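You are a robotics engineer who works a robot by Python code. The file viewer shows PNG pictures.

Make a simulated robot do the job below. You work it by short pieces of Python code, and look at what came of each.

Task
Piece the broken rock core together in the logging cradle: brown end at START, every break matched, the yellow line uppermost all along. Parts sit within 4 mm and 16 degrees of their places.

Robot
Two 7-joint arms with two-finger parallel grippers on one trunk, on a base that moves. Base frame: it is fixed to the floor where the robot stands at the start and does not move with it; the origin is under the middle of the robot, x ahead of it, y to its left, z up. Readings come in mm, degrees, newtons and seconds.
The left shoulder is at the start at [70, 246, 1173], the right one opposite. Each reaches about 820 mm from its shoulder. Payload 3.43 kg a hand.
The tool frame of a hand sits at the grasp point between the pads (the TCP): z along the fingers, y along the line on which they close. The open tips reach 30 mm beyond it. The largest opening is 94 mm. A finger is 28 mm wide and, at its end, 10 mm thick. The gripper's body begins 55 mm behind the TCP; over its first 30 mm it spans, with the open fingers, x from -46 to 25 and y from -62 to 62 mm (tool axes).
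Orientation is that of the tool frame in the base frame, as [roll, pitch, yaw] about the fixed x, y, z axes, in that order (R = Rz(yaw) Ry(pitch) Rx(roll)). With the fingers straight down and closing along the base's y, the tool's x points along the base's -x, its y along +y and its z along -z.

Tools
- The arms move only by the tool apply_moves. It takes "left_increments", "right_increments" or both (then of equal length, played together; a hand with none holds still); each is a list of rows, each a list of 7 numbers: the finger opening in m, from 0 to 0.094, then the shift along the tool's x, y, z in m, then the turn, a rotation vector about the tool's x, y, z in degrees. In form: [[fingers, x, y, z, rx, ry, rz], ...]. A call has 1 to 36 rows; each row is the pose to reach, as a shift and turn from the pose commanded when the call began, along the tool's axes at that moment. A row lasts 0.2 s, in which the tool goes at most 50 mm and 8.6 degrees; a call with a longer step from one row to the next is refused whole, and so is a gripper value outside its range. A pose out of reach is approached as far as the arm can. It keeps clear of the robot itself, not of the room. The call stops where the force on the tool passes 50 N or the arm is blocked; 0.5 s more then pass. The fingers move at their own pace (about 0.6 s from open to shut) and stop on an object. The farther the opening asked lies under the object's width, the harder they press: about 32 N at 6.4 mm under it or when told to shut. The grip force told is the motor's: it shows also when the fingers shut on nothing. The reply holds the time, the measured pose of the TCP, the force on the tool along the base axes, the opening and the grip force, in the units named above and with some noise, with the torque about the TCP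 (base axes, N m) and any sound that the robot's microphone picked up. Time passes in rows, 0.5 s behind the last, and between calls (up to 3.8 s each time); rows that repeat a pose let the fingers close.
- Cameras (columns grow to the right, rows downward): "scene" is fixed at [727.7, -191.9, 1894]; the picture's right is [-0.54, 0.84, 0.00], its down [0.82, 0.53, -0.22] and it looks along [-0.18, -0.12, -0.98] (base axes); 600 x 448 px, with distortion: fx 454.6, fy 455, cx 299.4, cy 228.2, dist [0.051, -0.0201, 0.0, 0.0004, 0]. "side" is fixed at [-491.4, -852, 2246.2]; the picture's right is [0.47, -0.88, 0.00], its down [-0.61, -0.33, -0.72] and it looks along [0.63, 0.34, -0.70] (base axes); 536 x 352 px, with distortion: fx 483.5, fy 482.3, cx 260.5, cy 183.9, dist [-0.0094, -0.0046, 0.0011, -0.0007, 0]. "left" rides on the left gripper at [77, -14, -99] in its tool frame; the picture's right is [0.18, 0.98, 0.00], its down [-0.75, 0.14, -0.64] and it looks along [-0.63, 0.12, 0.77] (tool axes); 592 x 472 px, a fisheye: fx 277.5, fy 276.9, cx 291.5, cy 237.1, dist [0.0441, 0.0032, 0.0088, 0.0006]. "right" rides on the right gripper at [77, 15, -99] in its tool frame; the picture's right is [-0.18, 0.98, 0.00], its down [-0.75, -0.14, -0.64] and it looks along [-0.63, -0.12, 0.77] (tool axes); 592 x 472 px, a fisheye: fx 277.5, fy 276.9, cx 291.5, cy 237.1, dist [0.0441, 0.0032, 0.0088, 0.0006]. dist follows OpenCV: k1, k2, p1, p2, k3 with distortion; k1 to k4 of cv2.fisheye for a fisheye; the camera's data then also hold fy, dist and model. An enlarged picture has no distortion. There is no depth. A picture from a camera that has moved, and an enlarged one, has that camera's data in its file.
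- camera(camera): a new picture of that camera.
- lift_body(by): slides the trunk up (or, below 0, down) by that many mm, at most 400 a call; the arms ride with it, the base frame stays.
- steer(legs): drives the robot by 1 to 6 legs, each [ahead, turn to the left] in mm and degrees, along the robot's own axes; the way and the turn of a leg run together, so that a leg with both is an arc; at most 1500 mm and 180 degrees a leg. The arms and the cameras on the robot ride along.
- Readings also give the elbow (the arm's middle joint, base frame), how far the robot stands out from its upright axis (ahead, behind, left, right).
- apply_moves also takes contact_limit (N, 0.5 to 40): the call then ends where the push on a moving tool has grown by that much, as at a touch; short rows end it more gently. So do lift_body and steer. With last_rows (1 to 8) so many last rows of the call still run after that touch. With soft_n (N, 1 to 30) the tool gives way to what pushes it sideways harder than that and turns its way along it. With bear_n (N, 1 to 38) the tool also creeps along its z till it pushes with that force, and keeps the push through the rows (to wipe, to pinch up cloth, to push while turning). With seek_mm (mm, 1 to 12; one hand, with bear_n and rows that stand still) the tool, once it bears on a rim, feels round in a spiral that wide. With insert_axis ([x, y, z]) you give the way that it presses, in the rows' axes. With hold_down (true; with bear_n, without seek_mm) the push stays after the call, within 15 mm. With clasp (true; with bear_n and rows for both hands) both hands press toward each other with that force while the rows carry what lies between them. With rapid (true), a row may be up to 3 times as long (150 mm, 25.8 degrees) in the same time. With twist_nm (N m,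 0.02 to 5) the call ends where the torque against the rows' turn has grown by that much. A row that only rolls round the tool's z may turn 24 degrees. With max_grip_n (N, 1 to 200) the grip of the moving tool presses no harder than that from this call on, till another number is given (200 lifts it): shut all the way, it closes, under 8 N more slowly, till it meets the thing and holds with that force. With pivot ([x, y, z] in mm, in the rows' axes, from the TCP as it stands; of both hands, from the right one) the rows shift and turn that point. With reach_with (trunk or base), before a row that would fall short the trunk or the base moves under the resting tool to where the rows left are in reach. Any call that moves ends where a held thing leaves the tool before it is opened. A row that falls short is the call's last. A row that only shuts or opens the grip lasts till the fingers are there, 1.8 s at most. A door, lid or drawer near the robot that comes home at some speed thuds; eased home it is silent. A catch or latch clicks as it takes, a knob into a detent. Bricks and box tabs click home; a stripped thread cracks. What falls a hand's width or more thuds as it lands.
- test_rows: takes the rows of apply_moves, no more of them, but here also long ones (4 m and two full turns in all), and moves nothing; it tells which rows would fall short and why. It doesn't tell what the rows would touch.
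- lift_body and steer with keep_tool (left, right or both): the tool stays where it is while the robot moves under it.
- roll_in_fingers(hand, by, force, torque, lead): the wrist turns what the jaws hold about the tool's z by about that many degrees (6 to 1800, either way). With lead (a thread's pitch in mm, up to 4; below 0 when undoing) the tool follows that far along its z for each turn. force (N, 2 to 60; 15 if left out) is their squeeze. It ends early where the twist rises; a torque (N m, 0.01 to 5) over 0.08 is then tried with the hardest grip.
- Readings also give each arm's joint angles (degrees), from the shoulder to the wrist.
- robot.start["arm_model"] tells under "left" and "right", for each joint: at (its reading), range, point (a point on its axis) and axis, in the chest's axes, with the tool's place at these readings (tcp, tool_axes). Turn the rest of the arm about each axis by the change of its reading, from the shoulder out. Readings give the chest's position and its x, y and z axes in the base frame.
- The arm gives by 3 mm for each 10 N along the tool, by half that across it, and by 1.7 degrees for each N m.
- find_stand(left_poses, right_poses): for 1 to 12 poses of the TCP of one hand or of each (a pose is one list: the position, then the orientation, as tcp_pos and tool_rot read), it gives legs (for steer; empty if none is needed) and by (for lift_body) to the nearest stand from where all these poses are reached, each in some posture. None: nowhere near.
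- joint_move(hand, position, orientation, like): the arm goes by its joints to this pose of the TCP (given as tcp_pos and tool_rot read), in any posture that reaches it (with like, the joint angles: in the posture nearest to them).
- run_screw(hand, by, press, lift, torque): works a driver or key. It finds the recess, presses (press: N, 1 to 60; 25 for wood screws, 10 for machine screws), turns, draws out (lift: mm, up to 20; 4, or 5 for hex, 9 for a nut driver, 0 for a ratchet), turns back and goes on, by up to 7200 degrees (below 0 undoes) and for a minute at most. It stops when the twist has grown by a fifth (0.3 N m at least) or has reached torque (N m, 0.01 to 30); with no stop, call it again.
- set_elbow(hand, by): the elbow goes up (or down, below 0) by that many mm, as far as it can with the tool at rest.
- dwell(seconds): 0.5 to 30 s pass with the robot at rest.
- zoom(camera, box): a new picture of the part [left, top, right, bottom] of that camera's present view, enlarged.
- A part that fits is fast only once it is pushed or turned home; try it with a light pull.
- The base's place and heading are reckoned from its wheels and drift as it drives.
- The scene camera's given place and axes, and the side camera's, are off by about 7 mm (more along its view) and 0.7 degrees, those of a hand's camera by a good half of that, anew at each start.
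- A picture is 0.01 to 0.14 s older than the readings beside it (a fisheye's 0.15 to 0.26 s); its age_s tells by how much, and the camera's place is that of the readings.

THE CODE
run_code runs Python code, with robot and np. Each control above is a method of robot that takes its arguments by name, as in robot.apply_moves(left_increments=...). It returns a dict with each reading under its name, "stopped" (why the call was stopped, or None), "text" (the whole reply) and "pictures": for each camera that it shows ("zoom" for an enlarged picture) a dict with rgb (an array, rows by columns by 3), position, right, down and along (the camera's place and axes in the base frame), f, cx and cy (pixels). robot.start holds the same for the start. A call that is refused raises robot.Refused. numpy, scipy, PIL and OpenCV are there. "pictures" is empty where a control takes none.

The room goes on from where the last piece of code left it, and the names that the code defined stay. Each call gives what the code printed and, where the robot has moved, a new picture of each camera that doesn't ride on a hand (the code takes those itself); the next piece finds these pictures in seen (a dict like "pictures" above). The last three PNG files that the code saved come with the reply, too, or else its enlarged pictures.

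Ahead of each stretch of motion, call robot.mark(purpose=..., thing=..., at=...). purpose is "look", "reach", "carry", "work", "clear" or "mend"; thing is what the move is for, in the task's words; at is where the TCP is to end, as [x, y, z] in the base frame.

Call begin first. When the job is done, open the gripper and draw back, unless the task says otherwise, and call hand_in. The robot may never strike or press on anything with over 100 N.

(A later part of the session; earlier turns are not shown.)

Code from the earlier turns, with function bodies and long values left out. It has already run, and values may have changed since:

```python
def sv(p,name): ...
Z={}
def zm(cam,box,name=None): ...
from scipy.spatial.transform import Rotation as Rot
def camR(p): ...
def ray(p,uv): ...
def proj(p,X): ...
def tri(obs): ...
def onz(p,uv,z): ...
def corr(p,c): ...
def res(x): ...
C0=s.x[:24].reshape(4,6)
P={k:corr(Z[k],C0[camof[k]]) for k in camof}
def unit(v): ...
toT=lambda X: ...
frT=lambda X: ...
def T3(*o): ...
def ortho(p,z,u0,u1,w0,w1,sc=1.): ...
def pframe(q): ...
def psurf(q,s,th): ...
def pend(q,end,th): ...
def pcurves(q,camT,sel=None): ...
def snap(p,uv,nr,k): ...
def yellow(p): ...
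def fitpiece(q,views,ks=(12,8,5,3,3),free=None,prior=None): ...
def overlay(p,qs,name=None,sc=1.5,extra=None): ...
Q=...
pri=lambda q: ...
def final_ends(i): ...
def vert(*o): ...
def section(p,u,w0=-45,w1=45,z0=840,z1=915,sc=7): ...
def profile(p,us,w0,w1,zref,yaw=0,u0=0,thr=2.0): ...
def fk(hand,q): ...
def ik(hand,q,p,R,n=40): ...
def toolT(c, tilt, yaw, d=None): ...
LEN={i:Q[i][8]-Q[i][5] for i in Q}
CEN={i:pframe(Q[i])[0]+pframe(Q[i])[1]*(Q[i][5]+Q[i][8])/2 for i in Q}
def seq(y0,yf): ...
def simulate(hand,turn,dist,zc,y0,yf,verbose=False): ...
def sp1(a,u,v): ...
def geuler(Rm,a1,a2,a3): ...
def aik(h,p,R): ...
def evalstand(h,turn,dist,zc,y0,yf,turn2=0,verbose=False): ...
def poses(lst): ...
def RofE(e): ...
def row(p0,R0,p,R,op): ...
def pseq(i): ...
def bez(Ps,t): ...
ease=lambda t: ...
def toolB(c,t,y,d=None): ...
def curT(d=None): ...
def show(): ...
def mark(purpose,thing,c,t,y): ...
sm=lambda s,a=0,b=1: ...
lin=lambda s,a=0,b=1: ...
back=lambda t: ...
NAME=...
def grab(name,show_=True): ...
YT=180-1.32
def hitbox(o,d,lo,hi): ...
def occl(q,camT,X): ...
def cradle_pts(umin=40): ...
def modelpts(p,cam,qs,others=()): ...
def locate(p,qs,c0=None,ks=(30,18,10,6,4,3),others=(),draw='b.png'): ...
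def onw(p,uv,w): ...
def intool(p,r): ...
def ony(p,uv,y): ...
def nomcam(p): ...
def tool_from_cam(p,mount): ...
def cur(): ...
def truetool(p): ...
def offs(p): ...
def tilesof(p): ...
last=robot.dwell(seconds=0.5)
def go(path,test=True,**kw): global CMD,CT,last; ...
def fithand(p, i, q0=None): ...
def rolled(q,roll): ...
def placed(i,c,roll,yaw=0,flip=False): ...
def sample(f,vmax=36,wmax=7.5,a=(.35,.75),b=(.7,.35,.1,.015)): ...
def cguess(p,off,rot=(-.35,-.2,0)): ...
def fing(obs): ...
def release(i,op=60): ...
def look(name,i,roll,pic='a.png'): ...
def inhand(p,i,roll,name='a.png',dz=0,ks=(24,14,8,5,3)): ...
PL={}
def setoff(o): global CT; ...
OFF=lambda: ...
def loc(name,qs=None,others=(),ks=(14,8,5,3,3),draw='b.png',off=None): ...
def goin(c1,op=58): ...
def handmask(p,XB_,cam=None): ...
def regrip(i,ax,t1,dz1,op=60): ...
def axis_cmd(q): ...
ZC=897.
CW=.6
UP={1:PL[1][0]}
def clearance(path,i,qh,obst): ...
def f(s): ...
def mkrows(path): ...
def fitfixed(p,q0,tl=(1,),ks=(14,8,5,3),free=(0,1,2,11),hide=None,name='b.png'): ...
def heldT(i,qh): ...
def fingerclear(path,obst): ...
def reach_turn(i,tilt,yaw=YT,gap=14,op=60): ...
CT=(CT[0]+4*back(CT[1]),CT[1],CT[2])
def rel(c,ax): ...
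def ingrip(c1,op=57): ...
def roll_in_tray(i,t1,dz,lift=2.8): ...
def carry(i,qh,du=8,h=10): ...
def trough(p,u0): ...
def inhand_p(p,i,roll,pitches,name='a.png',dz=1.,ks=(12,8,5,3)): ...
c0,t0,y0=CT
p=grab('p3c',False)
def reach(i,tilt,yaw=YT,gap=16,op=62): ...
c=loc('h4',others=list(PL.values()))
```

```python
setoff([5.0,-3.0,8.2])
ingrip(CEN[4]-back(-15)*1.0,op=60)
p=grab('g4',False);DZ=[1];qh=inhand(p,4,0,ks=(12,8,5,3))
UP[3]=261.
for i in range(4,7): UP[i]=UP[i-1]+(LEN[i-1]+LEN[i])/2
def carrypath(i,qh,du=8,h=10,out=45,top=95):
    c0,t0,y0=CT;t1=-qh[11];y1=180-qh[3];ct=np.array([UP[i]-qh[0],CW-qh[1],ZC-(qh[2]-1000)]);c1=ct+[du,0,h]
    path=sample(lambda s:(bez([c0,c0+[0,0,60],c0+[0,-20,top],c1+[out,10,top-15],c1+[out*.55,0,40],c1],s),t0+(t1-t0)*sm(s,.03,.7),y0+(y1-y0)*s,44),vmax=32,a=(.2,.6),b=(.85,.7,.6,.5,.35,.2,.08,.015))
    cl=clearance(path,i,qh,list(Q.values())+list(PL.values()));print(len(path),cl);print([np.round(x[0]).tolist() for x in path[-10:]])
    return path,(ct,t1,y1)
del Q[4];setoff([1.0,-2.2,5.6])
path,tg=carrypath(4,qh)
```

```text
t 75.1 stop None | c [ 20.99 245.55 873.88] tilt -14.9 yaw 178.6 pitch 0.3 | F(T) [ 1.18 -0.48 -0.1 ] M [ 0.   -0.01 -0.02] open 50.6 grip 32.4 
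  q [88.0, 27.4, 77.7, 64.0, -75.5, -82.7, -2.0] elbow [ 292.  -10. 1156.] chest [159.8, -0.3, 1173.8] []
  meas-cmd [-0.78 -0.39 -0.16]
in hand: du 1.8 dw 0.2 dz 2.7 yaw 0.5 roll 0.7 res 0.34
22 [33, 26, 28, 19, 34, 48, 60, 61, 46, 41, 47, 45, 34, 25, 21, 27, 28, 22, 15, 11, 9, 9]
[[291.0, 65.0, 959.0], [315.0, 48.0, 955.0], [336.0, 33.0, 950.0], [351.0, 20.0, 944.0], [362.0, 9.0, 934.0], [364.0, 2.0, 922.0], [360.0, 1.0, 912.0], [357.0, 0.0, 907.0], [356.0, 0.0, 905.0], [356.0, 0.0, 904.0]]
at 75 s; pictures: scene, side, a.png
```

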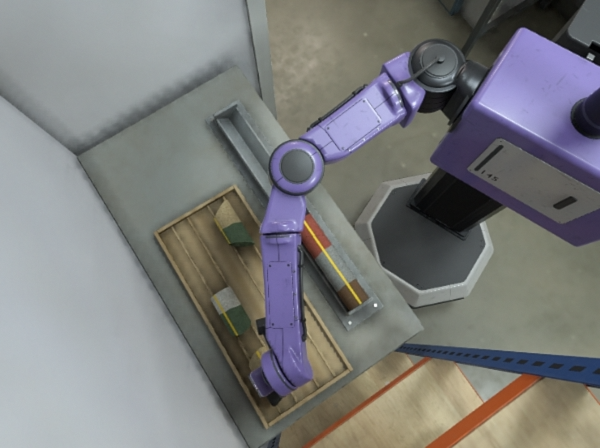

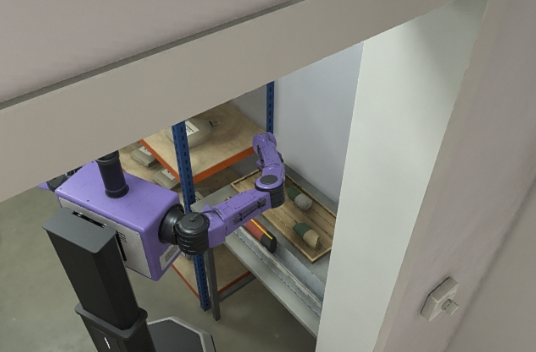

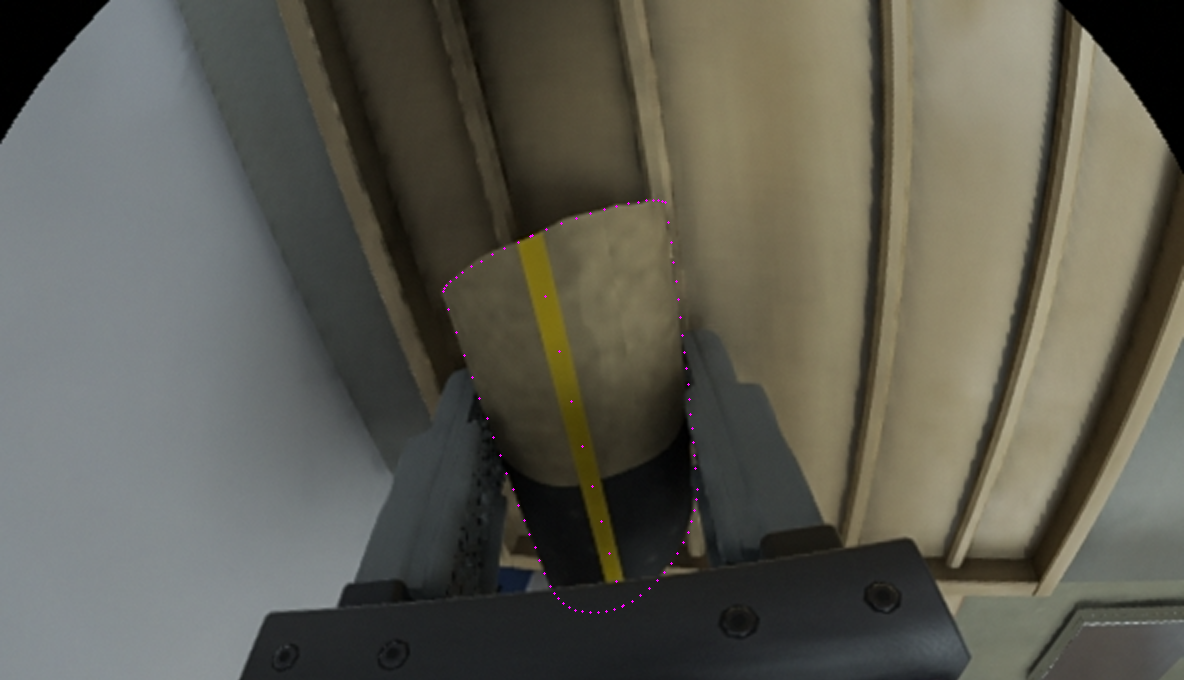

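```python
path,tg=carrypath(4,qh,h=11,out=60,top=105)
mark('carry',NAME[4],*tg);go(path)
p=grab('hp4',False);DZ=[1,2.5];qh=inhand(p,4,0,ks=(8,5,3));trough(p,CT[0][0]+70);print(heldT(4,qh))
Z['D6']=zm('side',[242,215,312,261],'b.png');Z['S7']=zm('scene',[238,150,348,232],'c.png')
```

```text
22 [33, 25, 28, 22, 37, 51, 65, 61, 47, 48, 53, 50, 40, 30, 30, 33, 32, 24, 16, 11, 9, 9]
[[298.0, 65.0, 965.0], [323.0, 47.0, 961.0], [344.0, 32.0, 955.0], [359.0, 19.0, 947.0], [368.0, 8.0, 935.0], [367.0, 2.0, 922.0], [362.0, 1.0, 912.0], [358.0, 0.0, 908.0], [356.0, 0.0, 906.0], [356.0, 0.0, 905.0]]
t 79.7 stop None | c [356.59   0.57 902.58] tilt -1.0 yaw 179.4 pitch 0.4 | F(T) [ 0.93 -0.15 -4.5 ] M [ 0.05 -0.03 -0.02] open 50.6 grip 31.8 
  q [99.5, 110.1, 71.0, 134.1, -68.4, -101.5, -10.2] elbow [ 582. -253. 1155.] chest [161.0, -0.4, 1174.9] []
  meas-cmd [ 0.62  0.17 -2.7 ]
in hand: du 1.0 dw 0.4 dz 2.1 yaw 0.5 roll -0.2 res 0.46
in hand: du 1.0 dw 0.4 dz 2.1 yaw 0.5 roll -0.1 res 0.38
[ -16.09 1025.62] [(-28.8, 49), (-25.0, -116), (-1.8, 31), (26.6, 15), (30.4, -75)]
[ -16.09 1025.62] [(-28.9, 54), (-25.0, -105), (-1.9, 37), (30.4, -64)]
[357.62   0.95 904.69  -0.14  25.9  -41.6   -0.51  -0.43  41.6   -0.22   0.52  -1.05]
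at 80 s; pictures: scene, side, a.png, b.png, c.png
```

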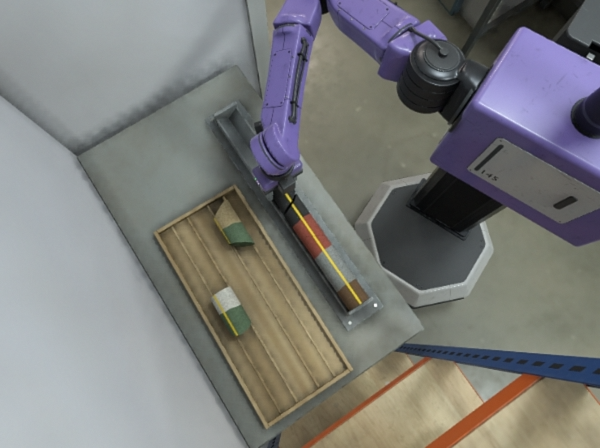

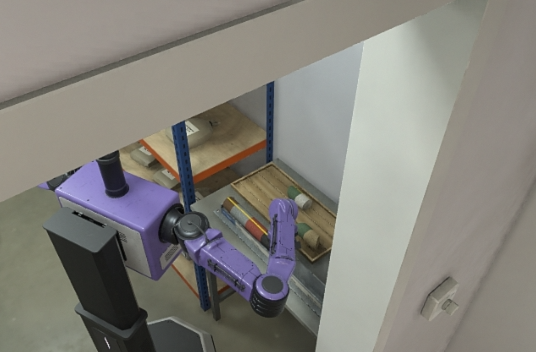

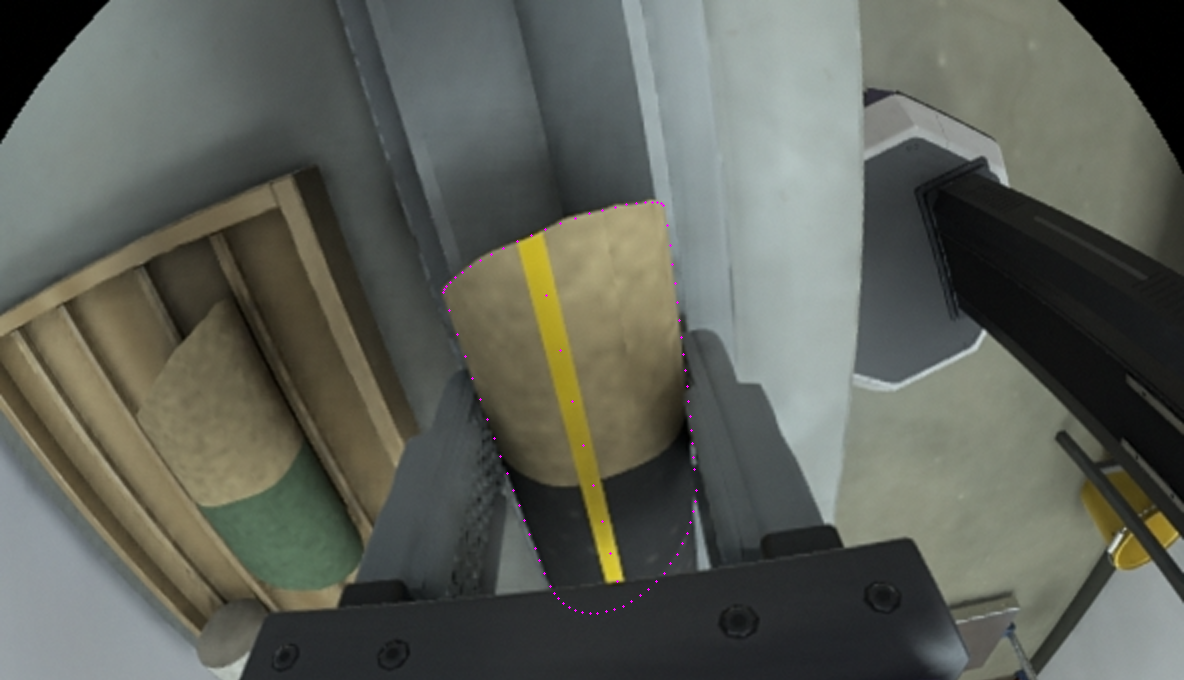

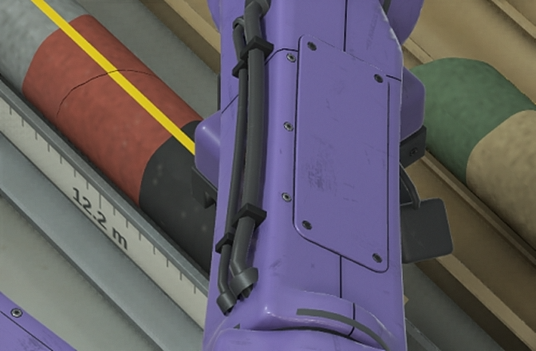

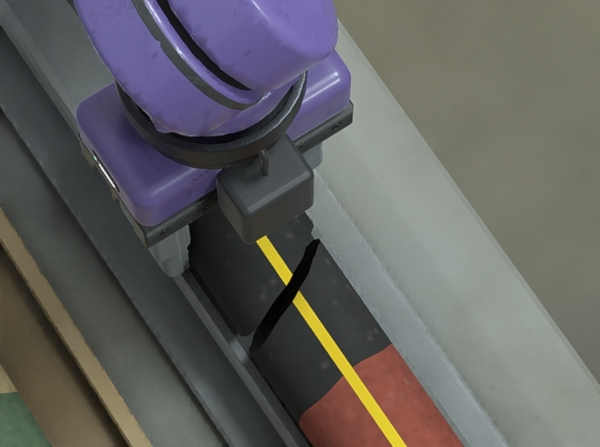

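```python
c0,t0,y0=CT
go([(c0+[du,-.1,dz],0,y0+.1,44) for du,dz in [(-1.2,-3),(-2.5,-6.3),(-3.5,-8.2),(-4.7,-8.9),(-6,-9.1),(-7,-9.2),(-8,-9.2),(-9,-9.2),(-10,-9.2),(-11,-9.2),(-12,-9.2)]],contact_limit=9)
p=grab('p4',False);DZ=[2];qh=inhand(p,4,0,ks=(8,5,3));trough(p,CT[0][0]+70);print(heldT(4,qh))
Z['S7']=zm('scene',[238,150,348,232],'c.png')
```

```text
t 81.9 stop stopped in row 8 (right hand): the force on the tool changed by as much as was asked; the commanded pose now lies on the row's line, as far along as the tool got | c [350.66   0.5  894.47] tilt -0.1 yaw 179.6 pitch 0.3 | F(T) [ 4.68 -1.07 -1.8 ] M [-0.03  0.08  0.12] open 50.6 grip 31.6 
  q [99.2, 108.2, 69.8, 133.3, -69.0, -100.3, -9.8] elbow [ 582. -241. 1154.] chest [160.1, 0.1, 1174.3] []
  meas-cmd [0. 0. 0.]
in hand: du 1.1 dw 0.4 dz 2.2 yaw 0.5 roll -0.1 res 0.38
[ -13.98 1017.81] [(-29.1, 40), (-25.1, -107), (-1.6, 33), (27.0, 17), (30.8, -73)]
[ -13.98 1017.81] [(-29.1, 38), (-25.2, -96), (-1.6, 37), (28.5, -24)]
[351.74   0.87 896.69   0.16  25.9  -41.6   -0.52  -0.42  41.6   -0.22   0.52  -0.22]
at 82 s; pictures: scene, side, a.png, c.png
```

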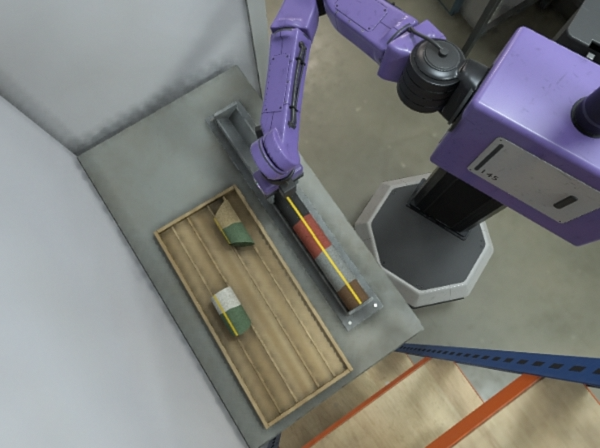

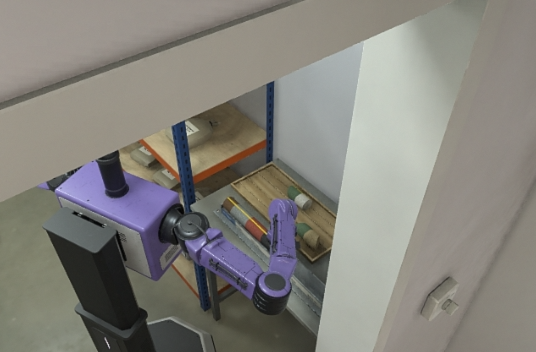

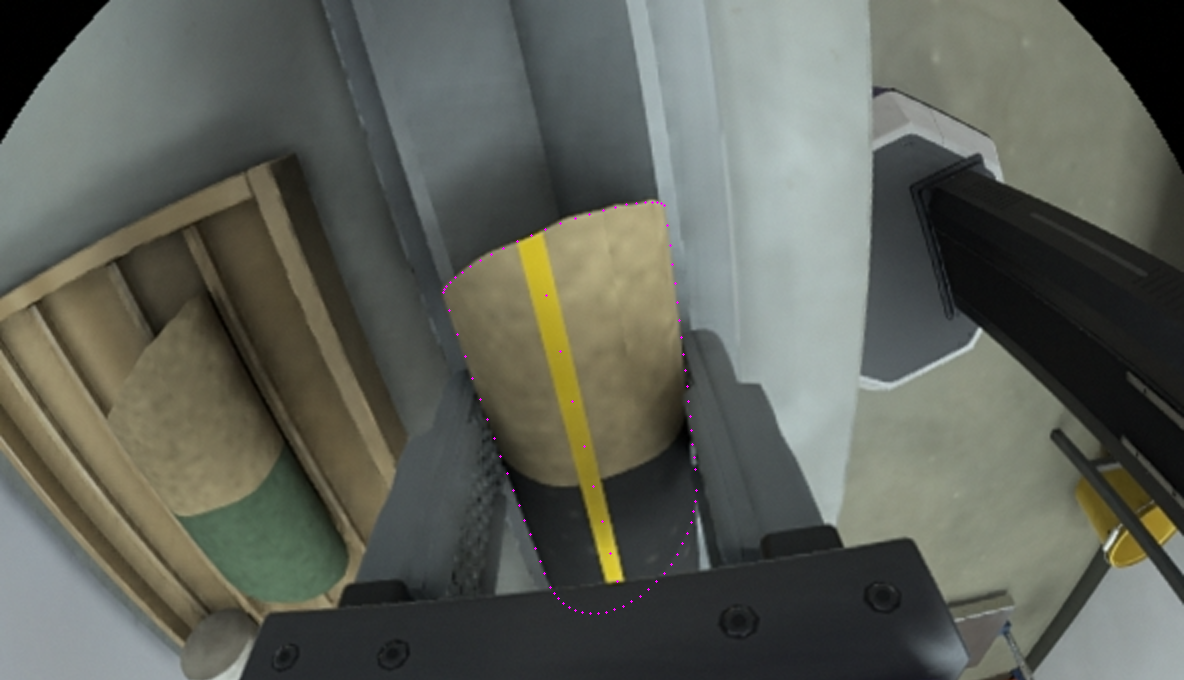

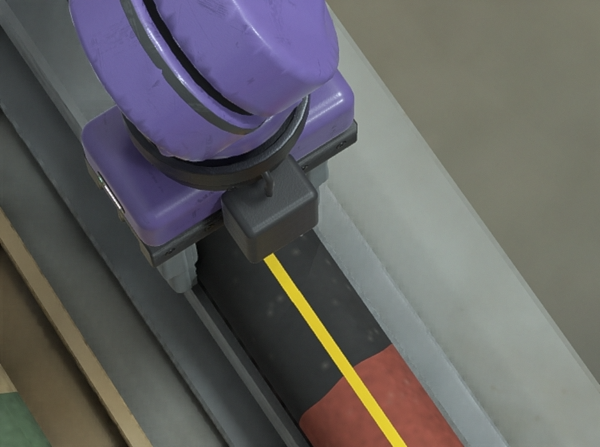

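```python
PL[4]=placed(4,[UP[4],CW,ZC],0)
release(4,62)
setoff([1.0,-3.4,8.8])
reach(5,22);c=loc('h5',others=list(PL.values()));rel(c,CEN[5])
Z['S7']=zm('scene',[238,160,348,242]);P['S7']=corr(Z['S7'],C0[0]);overlay(P['S7'],PL.values(),'a.png',sc=2);
```

```text
t 83.3 stop None | c [349.71   0.83 893.92] tilt 0.2 yaw 179.5 pitch 0.1 | F(T) [ 0.18 -0.68  0.2 ] M [-0.01  0.01  0.01] open 61.7 grip 0.1 
  q [99.0, 107.9, 69.6, 133.1, -69.1, -100.4, -9.7] elbow [ 581. -243. 1156.] chest [160.5, -0.0, 1174.9] []
  meas-cmd [-0.95  0.34 -0.56]
13 [4, 5, 14, 29, 44, 51, 44, 37, 23, 11, 7, 6, 6]
t 86.2 stop None | c [342.92 146.73 889.98] tilt 22.0 yaw 178.7 pitch -0.1 | F(T) [ 0.18  0.08 -0.4 ] M [ 0.04 -0.02 -0.01] open 61.7 grip 0.1 
  q [91.5, 68.4, 74.6, 77.0, -35.6, -117.7, -19.2] elbow [ 485.  -74. 1173.] chest [160.5, -0.1, 1174.9] []
  meas-cmd [ 0.09 -0.08  0.14]
n 174 med 0.45 c [-5.98 -2.49  1.9  -0.91 -0.46  0.02] shift T [ 1.92  4.16 -4.96] rot T [ 0.52  0.65 -0.59]
offs [ 1.08 -3.15  7.5 ] true c [342.89 146.44 891.29]
piece rel. hand du,dw,dz [ -0.07   0.87 -17.21]
at 86 s; pictures: scene, side, b.png, a.png
```

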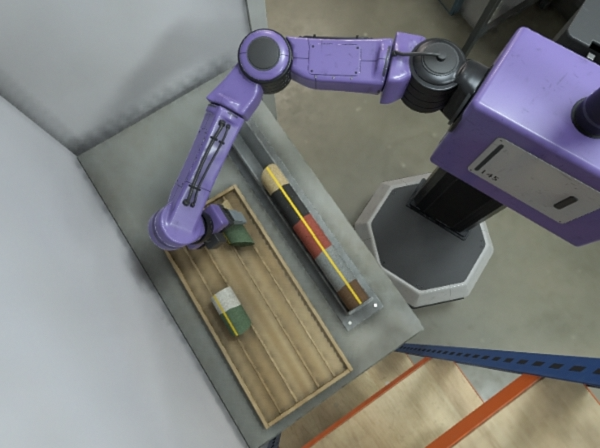

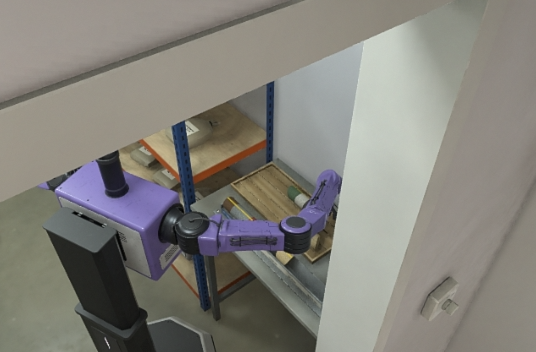

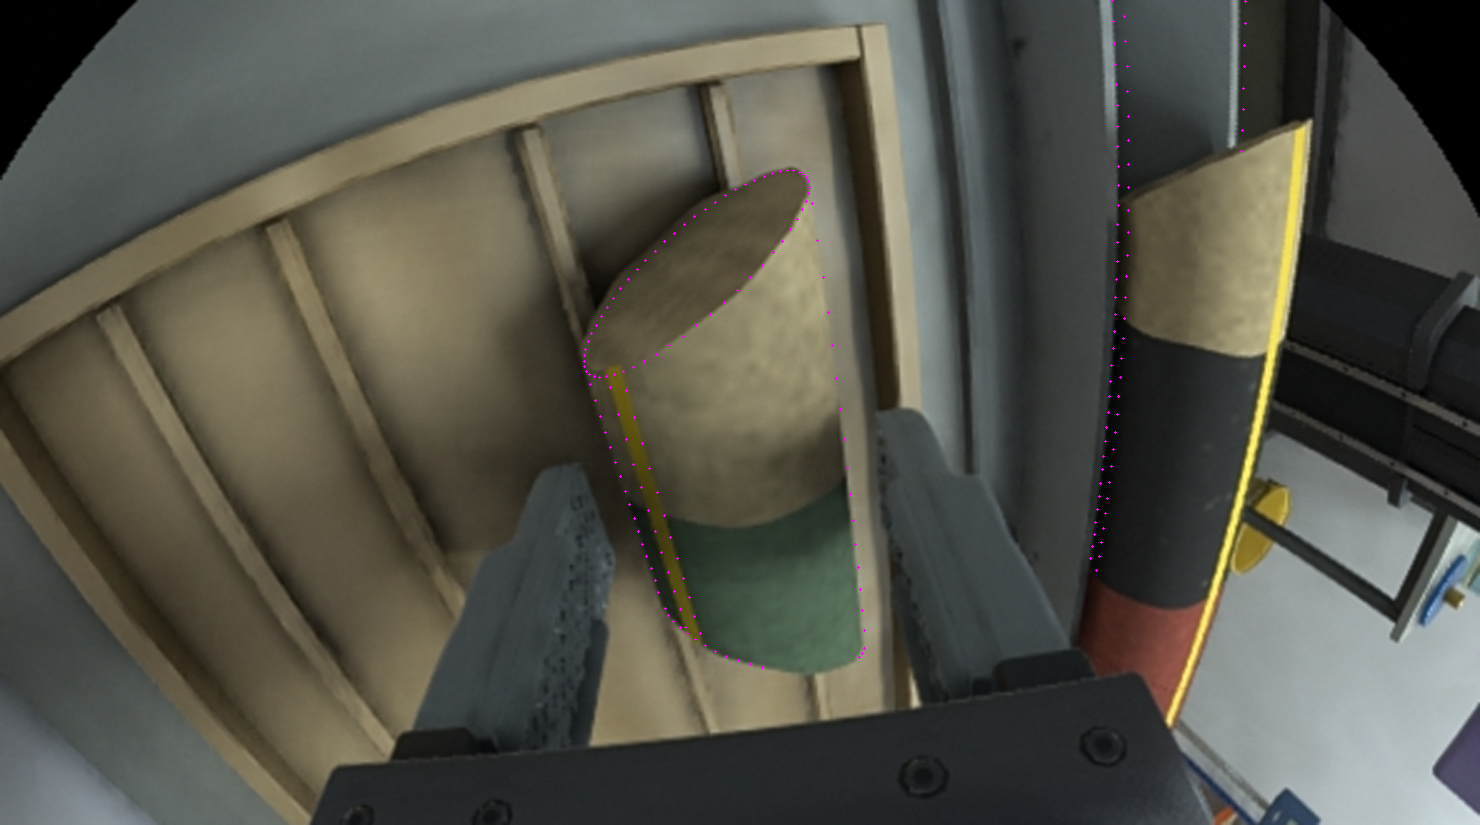

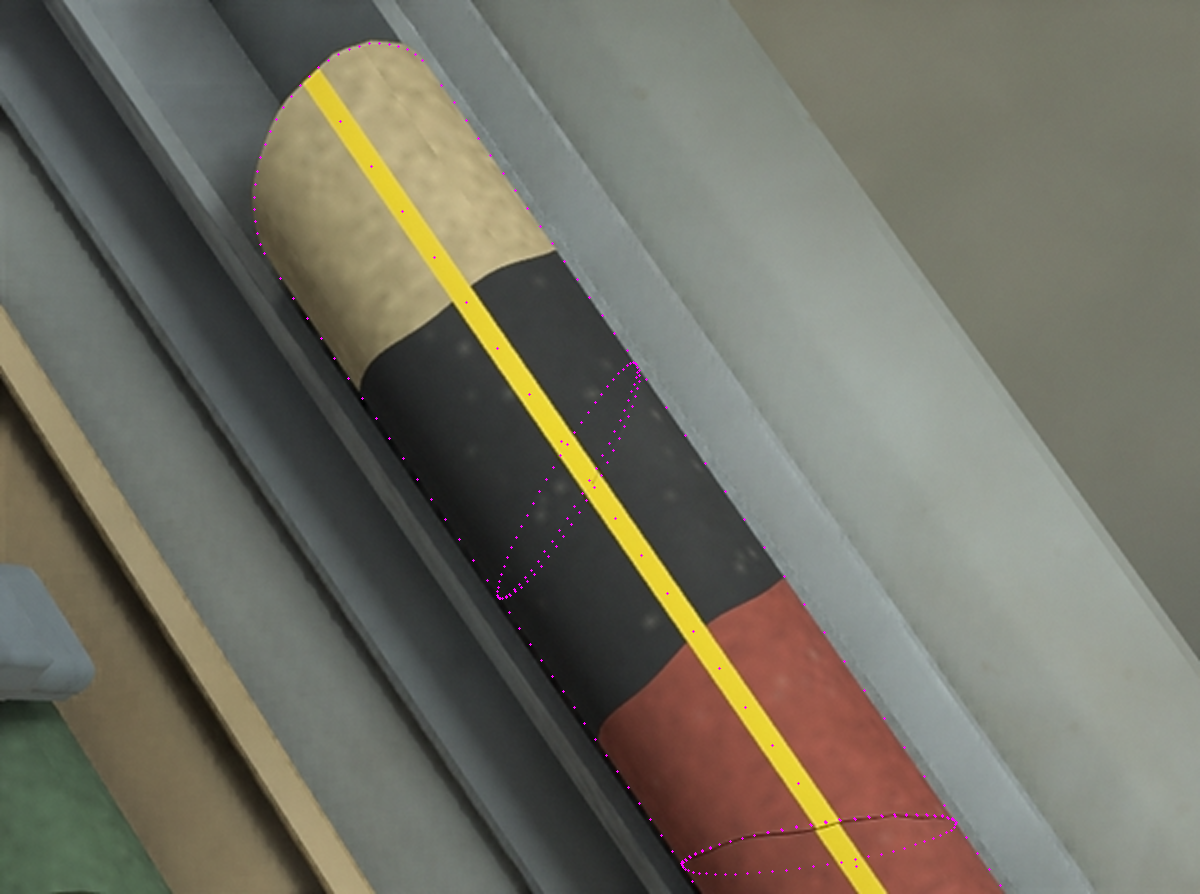

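```python
setoff([1.0,-3.0,8.0])
ingrip(CEN[5]+back(22)*.5,op=58)
p=grab('g5',False);DZ=[-.5];q=inhand(p,5,38,ks=(12,8,5,3))
```

```text
t 87.7 stop None | c [342.28 140.24 875.02] tilt 21.9 yaw 178.8 pitch 0.1 | F(T) [ 0.23 -2.61  3.  ] M [ 0.15  0.07 -0.01] open 51.1 grip 24.0 
  q [88.0, 68.9, 76.7, 77.6, -38.0, -115.2, -20.3] elbow [ 487.  -78. 1166.] chest [159.4, 1.1, 1174.6] []
  meas-cmd [-0.54 -0.76 -0.44]
in hand: du 0.3 dw 0.7 dz 1.2 yaw 0.2 roll 37.3 res 0.56
at 88 s; pictures: scene, side, a.png
```

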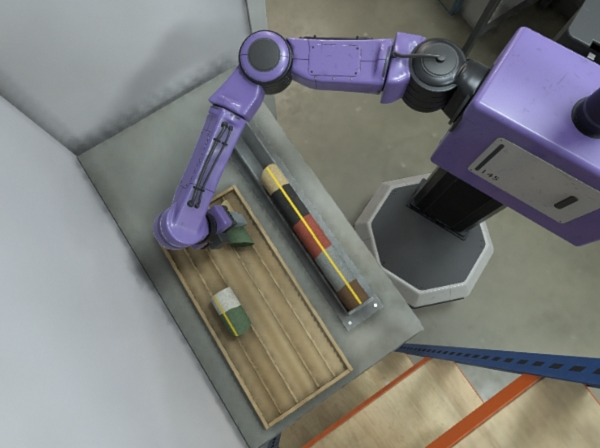

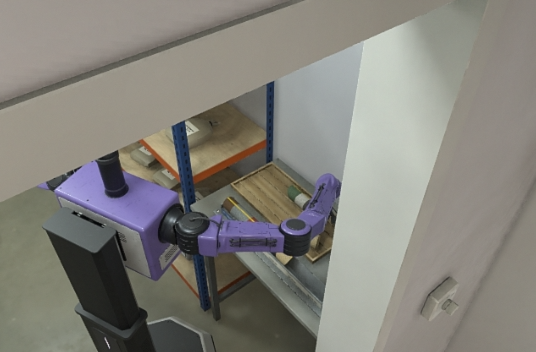

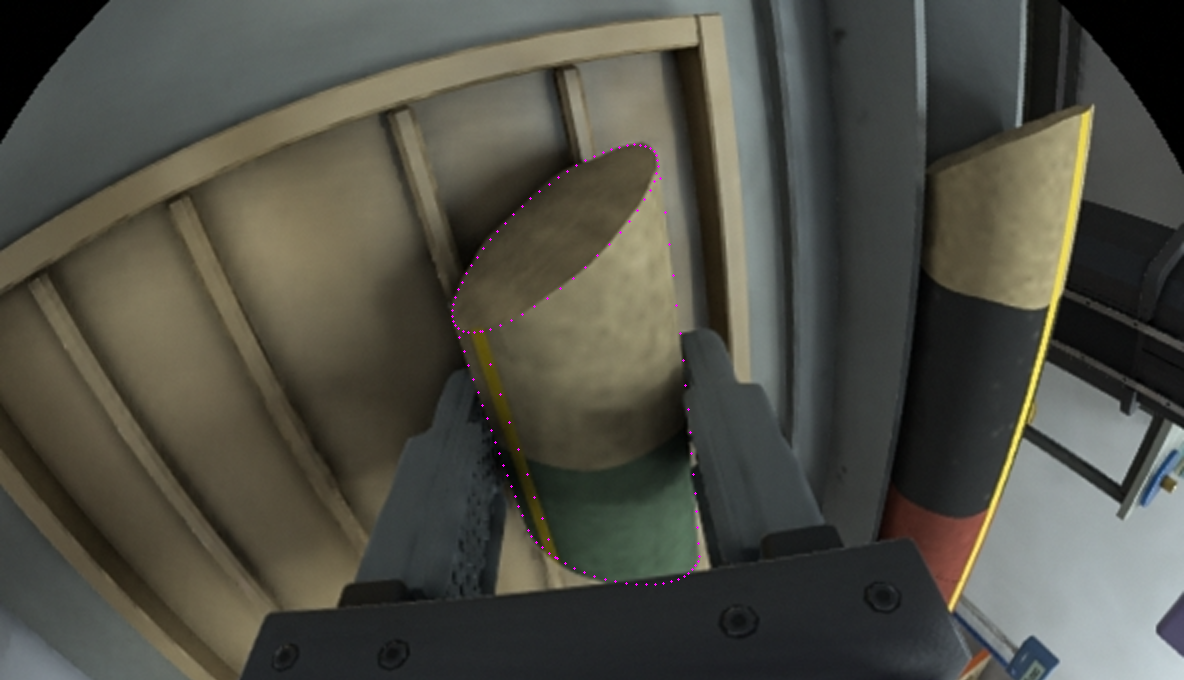

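```python
CT=(CT[0]+[0,-.3,.5],CT[1],CT[2])
ax=roll_in_tray(5,-22.7,.7)
p=grab('g5b',False);DZ=[.7];q=inhand(p,5,38,'b.png',ks=(8,5,3))
if last['right_contact_force'][2]>-3.5 and last['right_opening']>49:
    regrip(5,ax,15,1.2)
    p=grab('g5c',False);DZ=[1];q=inhand(p,5,0,ks=(14,8,5,3))
```

```text
t 89.8 stop None | c [343.33 140.94 875.58] tilt -22.4 yaw 178.8 pitch -0.1 | F(T) [ 0.32  0.02 -1.9 ] M [-0.03 -0.1   0.02] open 51.1 grip 31.7 
  q [88.3, 94.9, 75.1, 119.4, -97.2, -72.4, -13.4] elbow [ 564. -180. 1168.] chest [160.4, 0.0, 1174.7] []
  meas-cmd [ 0.51 -0.3   0.02]
in hand: du 0.3 dw 0.6 dz 1.0 yaw 0.1 roll 39.1 res 0.48
t 91.9 stop None | c [343.74 140.61 874.93] tilt 15.2 yaw 178.3 pitch 0.1 | F(T) [ 0.13 -0.05  0.2 ] M [ 0.01  0.01 -0.02] open 56.8 grip 0.0 
  q [88.6, 73.9, 77.4, 85.8, -46.3, -107.7, -20.4] elbow [ 505.  -95. 1163.] chest [159.5, 0.1, 1175.3] []
  meas-cmd [ 0.91 -0.05 -0.53]
in hand: du 0.6 dw 1.0 dz 2.2 yaw 0.6 roll 1.1 res 0.46
at 92 s; pictures: scene, side, b.png, a.png
```

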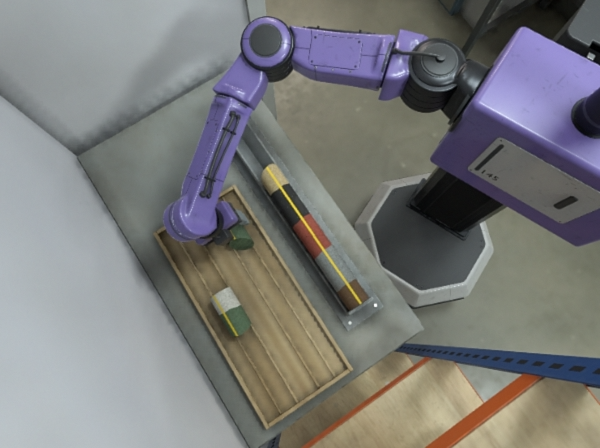

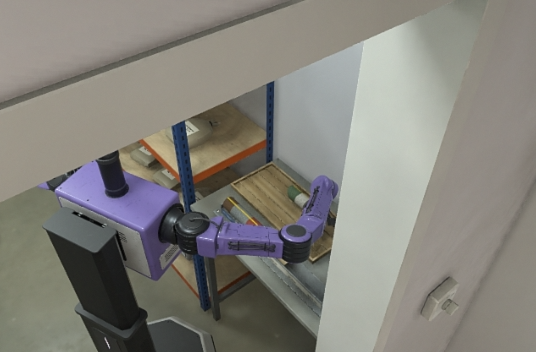

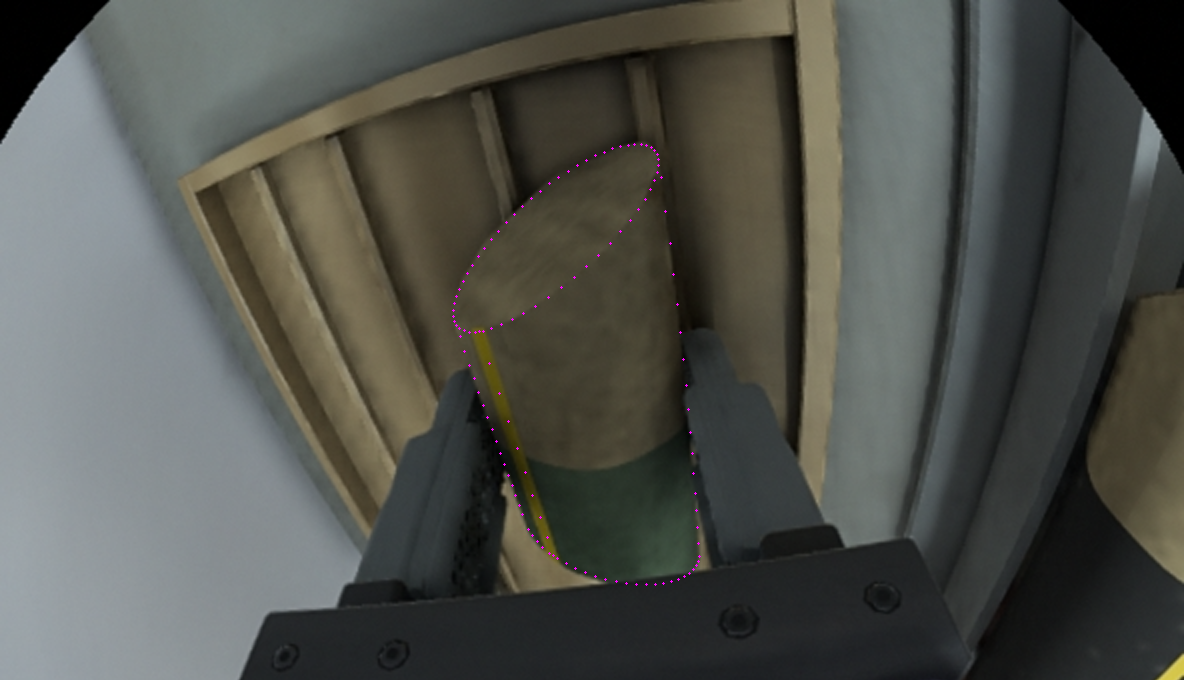

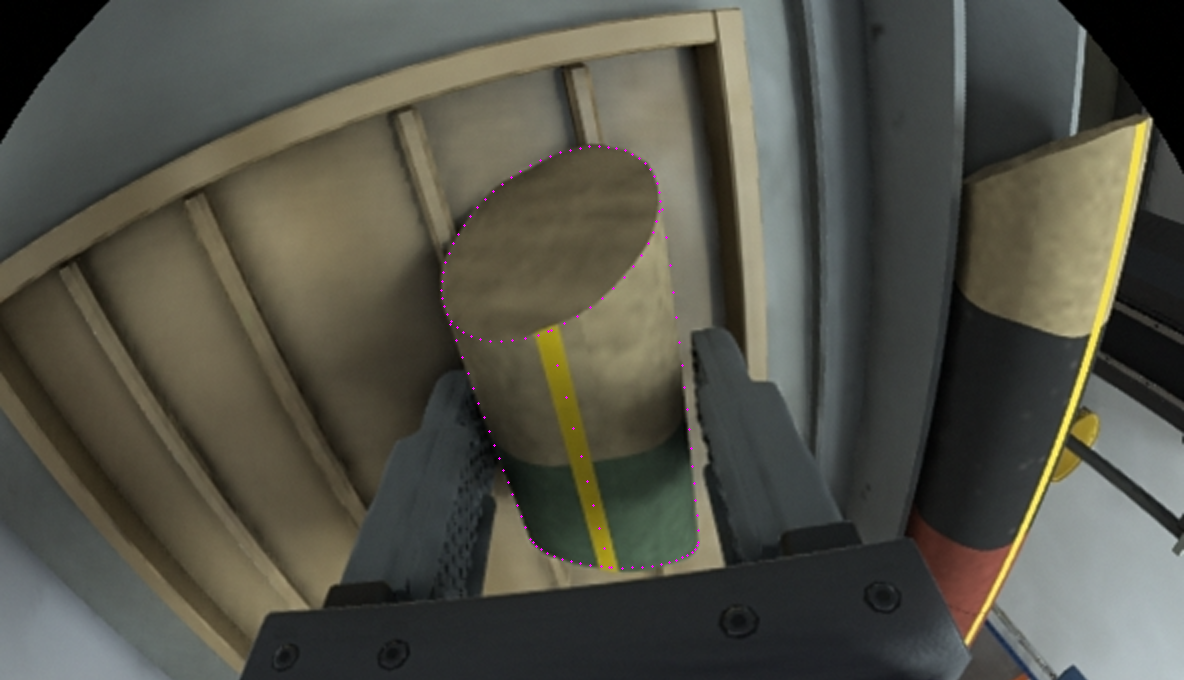

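```python
c=CT[0]+back(15)*.9+[.4,.5,-.1];go([(c,15.8,YT+.2,44),(c,15.8,YT+.2,44)])
p=grab('g5d',False);DZ=[1.3];qh=inhand(p,5,0,ks=(8,5,3))
del Q[5];setoff([1.0,-2.6,5.0])
c0,t0,y0=CT;t1=qh[11];y1=-qh[3];ct=np.array([UP[5]+qh[0],CW+qh[1],ZC-(qh[2]-1000)]);c1=ct+[16,0,9]
def f(s):
    return bez([c0,c0+[0,0,65],c0+[5,-5,95],c1+[75,70,62],c1+[62,0,48],c1+[30,0,20],c1],s),t0+(t1-t0)*sm(s,0.02,.35),y0+(y1-y0)*lin(s,.1,.74),44
path=sample(f,wmax=8.1,vmax=24,a=(.25,.7),b=(.7,.5,.3,.1,.015));print(len(path),clearance(path,5,qh,list(Q.values())+list(PL.values())))
print([np.round(np.r_[x[0],x[2]]).tolist() for x in path])
print(robot.test_rows(right_increments=mkrows(path+[(ct-[4,0,1],t1,y1,44)]))['text'])
```

```text
t 93.2 stop None | c [343.81 141.13 872.89] tilt 16.1 yaw 178.9 pitch -0.1 | F(T) [-0.73 -2.15 -0.5 ] M [ 0.02 -0.04 -0.03] open 50.8 grip 31.5 
  q [88.7, 73.2, 77.2, 84.8, -45.4, -108.6, -20.8] elbow [ 505.  -93. 1168.] chest [160.0, -0.2, 1175.3] []
  meas-cmd [ 0.59 -0.26 -3.33]
in hand: du 0.3 dw 0.5 dz 2.2 yaw 0.5 roll -0.3 res 0.42
31 [59, 60, 60, 63, 66, 65, 58, 52, 45, 40, 34, 29, 25, 21, 18, 17, 17, 18, 16, 15, 16, 19, 21, 23, 27, 25, 18, 13, 10, 9, 9]
[[343.0, 141.0, 885.0, 179.0], [344.0, 140.0, 901.0, 179.0], [348.0, 139.0, 917.0, 175.0], [351.0, 137.0, 924.0, 167.0], [356.0, 135.0, 930.0, 160.0], [362.0, 132.0, 936.0, 152.0], [368.0, 129.0, 940.0, 144.0], [376.0, 125.0, 945.0, 137.0], [384.0, 120.0, 948.0, 129.0], [393.0, 115.0, 951.0, 121.0], [403.0, 110.0, 953.0, 113.0], [413.0, 104.0, 955.0, 105.0], [423.0, 97.0, 956.0, 97.0], [433.0, 90.0, 957.0, 89.0], [442.0, 83.0, 957.0, 81.0], [451.0, 76.0, 957.0, 73.0], [460.0, 69.0, 956.0, 66.0], [467.0, 62.0, 955.0, 58.0], [474.0, 54.0, 953.0, 50.0], [479.0, 47.0, 952.0, 42.0], [484.0, 41.0, 949.0, 34.0],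 [487.0, 34.0, 947.0, 26.0], [489.0, 29.0, 944.0, 18.0], [490.0, 23.0, 941.0, 10.0], [490.0, 18.0, 938.0, 2.0], [484.0, 7.0, 927.0, -0.0], [472.0, 2.0, 916.0, -0.0], [463.0, 1.0, 909.0, -0.0], [457.0, 1.0, 905.0, -0.0], [455.0, 1.0, 904.0, -0.0], [455.0, 1.0, 904.0, -0.0]]
every row is in reach
at 93 s; pictures: scene, side, a.png
```

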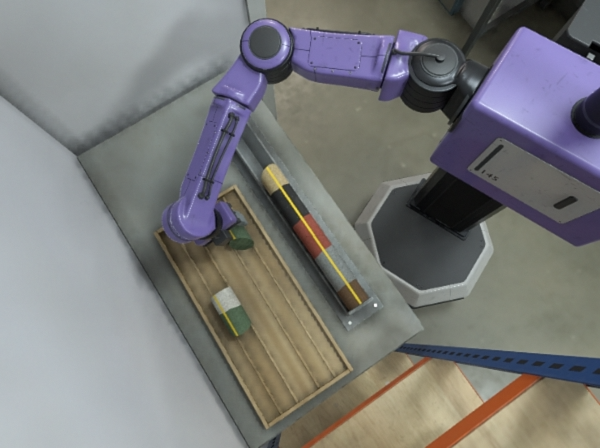

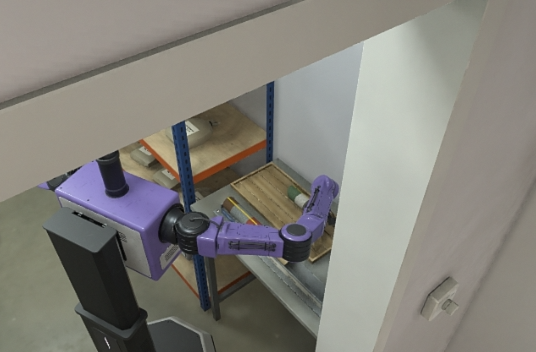

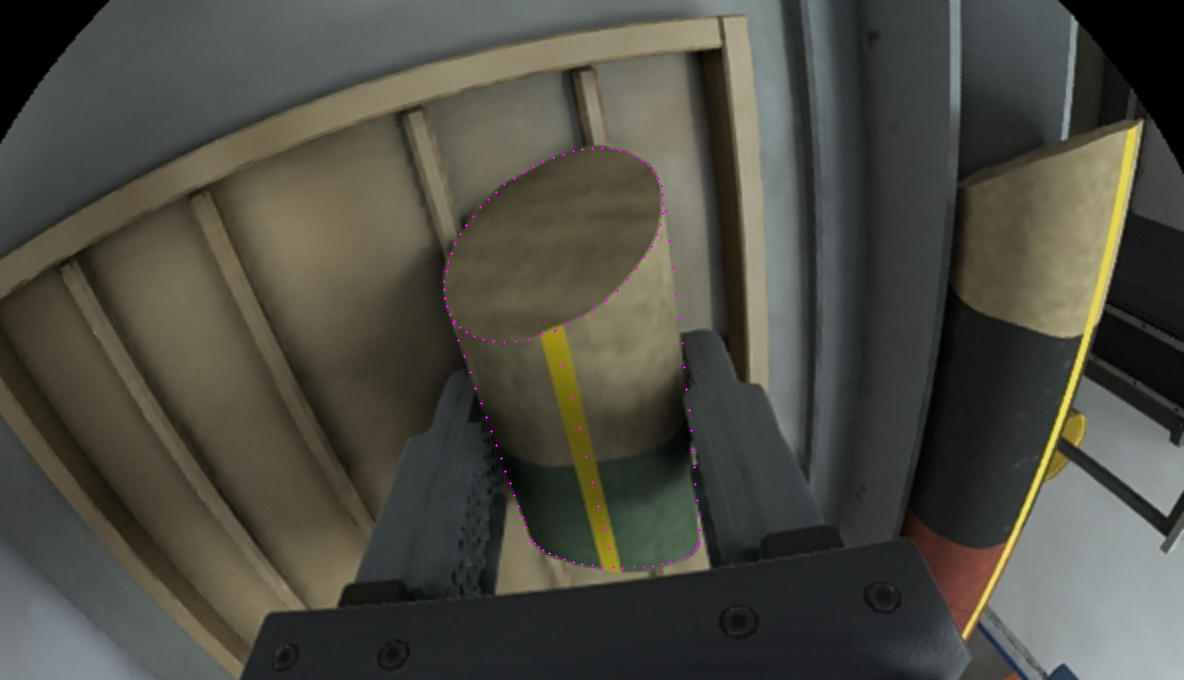

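```python
c1=ct+[17,0,11]
def f(s):
    return bez([c0,c0+[0,0,65],c0+[10,0,102],c1+[80,75,68],c1+[64,0,50],c1+[30,0,20],c1],s),t0+(t1-t0)*sm(s,0.02,.35),y0+(y1-y0)*lin(s,.1,.74),44
path=sample(f,wmax=8.1,vmax=24,a=(.25,.7),b=(.7,.5,.3,.1,.015));cl=clearance(path,5,qh,list(Q.values())+list(PL.values()));print(len(path),cl)
mark('carry',NAME[5],ct,t1,y1);go(path)
def heldT(i,qh):
    c,t,y,_=curT();R=Rot.from_euler('x',-t,degrees=True)*Rot.from_euler('z',y-180,degrees=True);fl=abs(y-180)>90
    return placed(i,c+R.apply(qh[:3]-[0,0,1000]),t+(-qh[11] if fl else qh[11]),(y+qh[3]+90)%180-90,fl)
p=grab('hp5',False);DZ=[2];qh=inhand(p,5,0,ks=(8,5,3));hq=heldT(5,qh);print(hq)
s1=fitfixed(p,PL[4],hide=hq,free=(0,1,11),ks=(18,10,5,3));print('to move',s1[:3]+[UP[5]-UP[4],0,0]-hq[:3])
```

```text
31 [59, 60, 60, 62, 65, 67, 61, 55, 49, 44, 39, 34, 30, 27, 24, 22, 20, 19, 20, 20, 19, 20, 22, 25, 28, 25, 18, 13, 10, 9, 9]
t 99.7 stop None | c [457.21  -0.06 906.55] tilt -0.1 yaw 359.3 pitch -0.3 | F(T) [-0.28 -0.12 -4.1 ] M [ 0.01  0.01 -0.02] open 50.8 grip 31.9 
  q [84.6, 120.7, 84.3, 126.4, -65.2, -95.9, 148.5] elbow [ 589. -309. 1182.] chest [160.1, -0.6, 1174.0] []
  meas-cmd [ 1.26 -1.18  0.73]
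in hand: du 0.3 dw 0.5 dz 2.2 yaw 0.4 roll -0.2 res 0.36
[456.89  -0.59 908.73  -0.3   25.9  -47.27  -0.26   0.48  47.27   0.29  -0.5    0.09]
seen [353.61   0.04 897.     0.    -0.1 ] model [349.82   0.6  897.     0.     0.  ] diff [ 3.79 -0.56  0.  ] 0.1
to move [-14.4    0.63 -11.73]
at 100 s; pictures: scene, side, a.png, b.png
```

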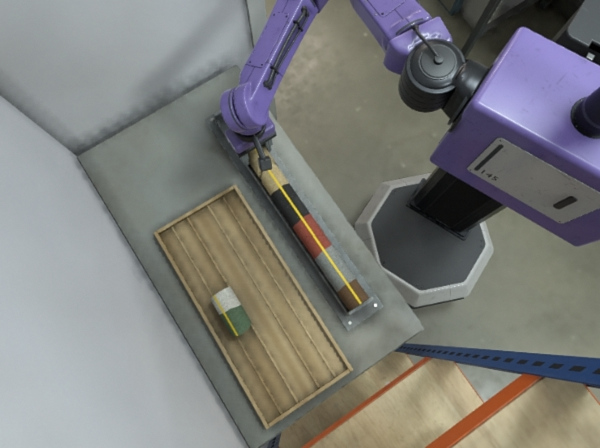

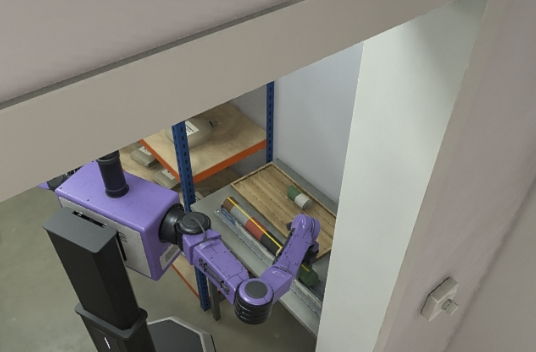

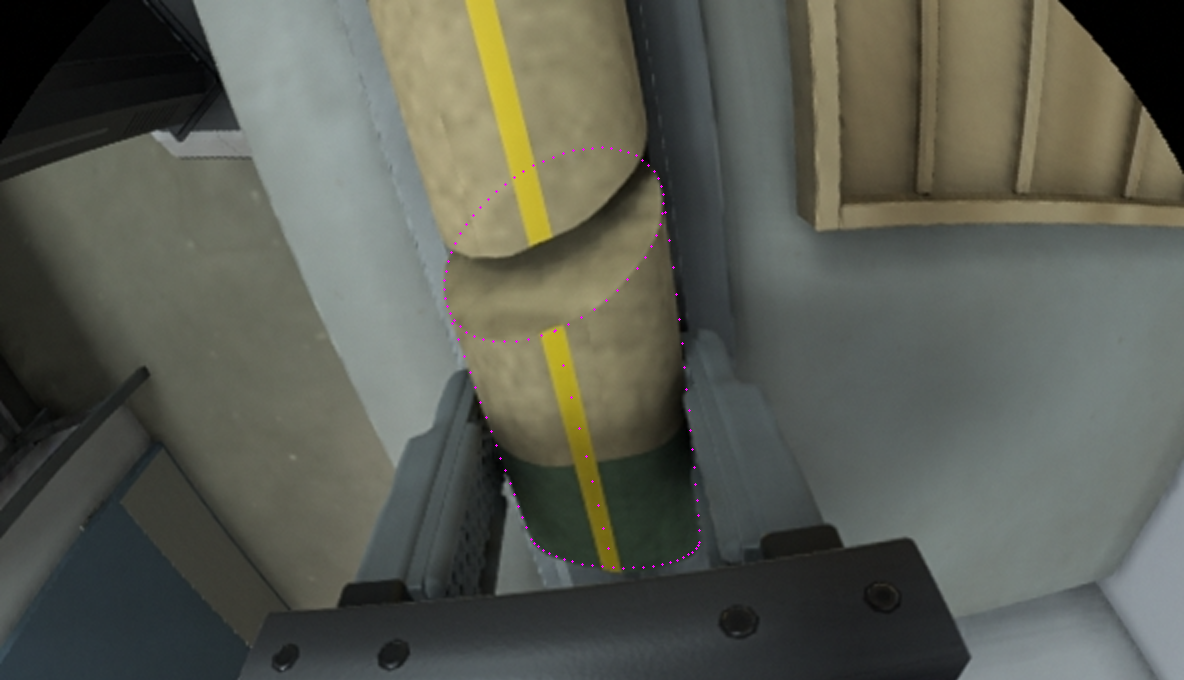

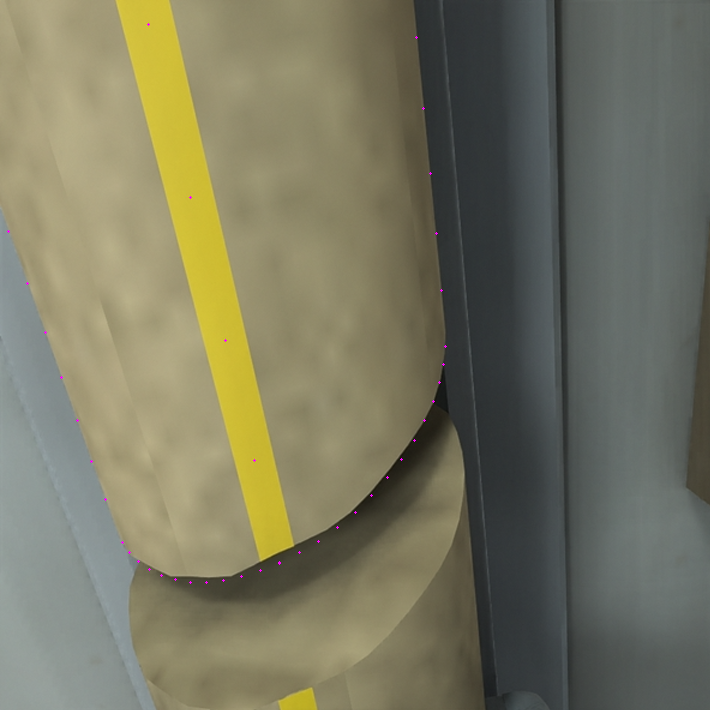

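```python
s1=fitfixed(p,s1,hide=hq,free=(0,1,2,11),ks=(5,3),name=None)
c0,t0,y0=CT
go([(c0+[du,.6,dz],0,y0+.2,44) for du,dz in [(-2,-4),(-4,-8.2),(-6.5,-10.8),(-9,-11.7),(-11.5,-12),(-13,-12),(-14,-12),(-15,-12),(-16,-12),(-17,-12),(-18,-12)]],contact_limit=10)
p=grab('p5');sv(p['tiles'][4],'b.png')
Z['D6']=zm('side',[262,240,332,296],'c.png')
```

```text
seen [353.64   0.03 896.97   0.    -0.12] model [353.61   0.04 897.     0.    -0.1 ] diff [ 0.03 -0.01 -0.03] 0.13
t 102.4 stop stopped in row 11 (right hand): the force on the tool changed by as much as was asked; the commanded pose now lies on the row's line, as far along as the tool got | c [442.82  -0.44 895.69] tilt 0.0 yaw 359.5 pitch -0.1 | F(T) [ 3.74 -1.68 -0.9 ] M [-0.25  0.03 -0.02] open 50.8 grip 31.7 
  q [84.1, 118.7, 82.6, 127.1, -67.3, -93.7, 150.1] elbow [ 587. -298. 1184.] chest [160.6, -0.7, 1174.8] []
  meas-cmd [0. 0. 0.]
at 102 s; pictures: scene, side, a.png, b.png, c.png
```

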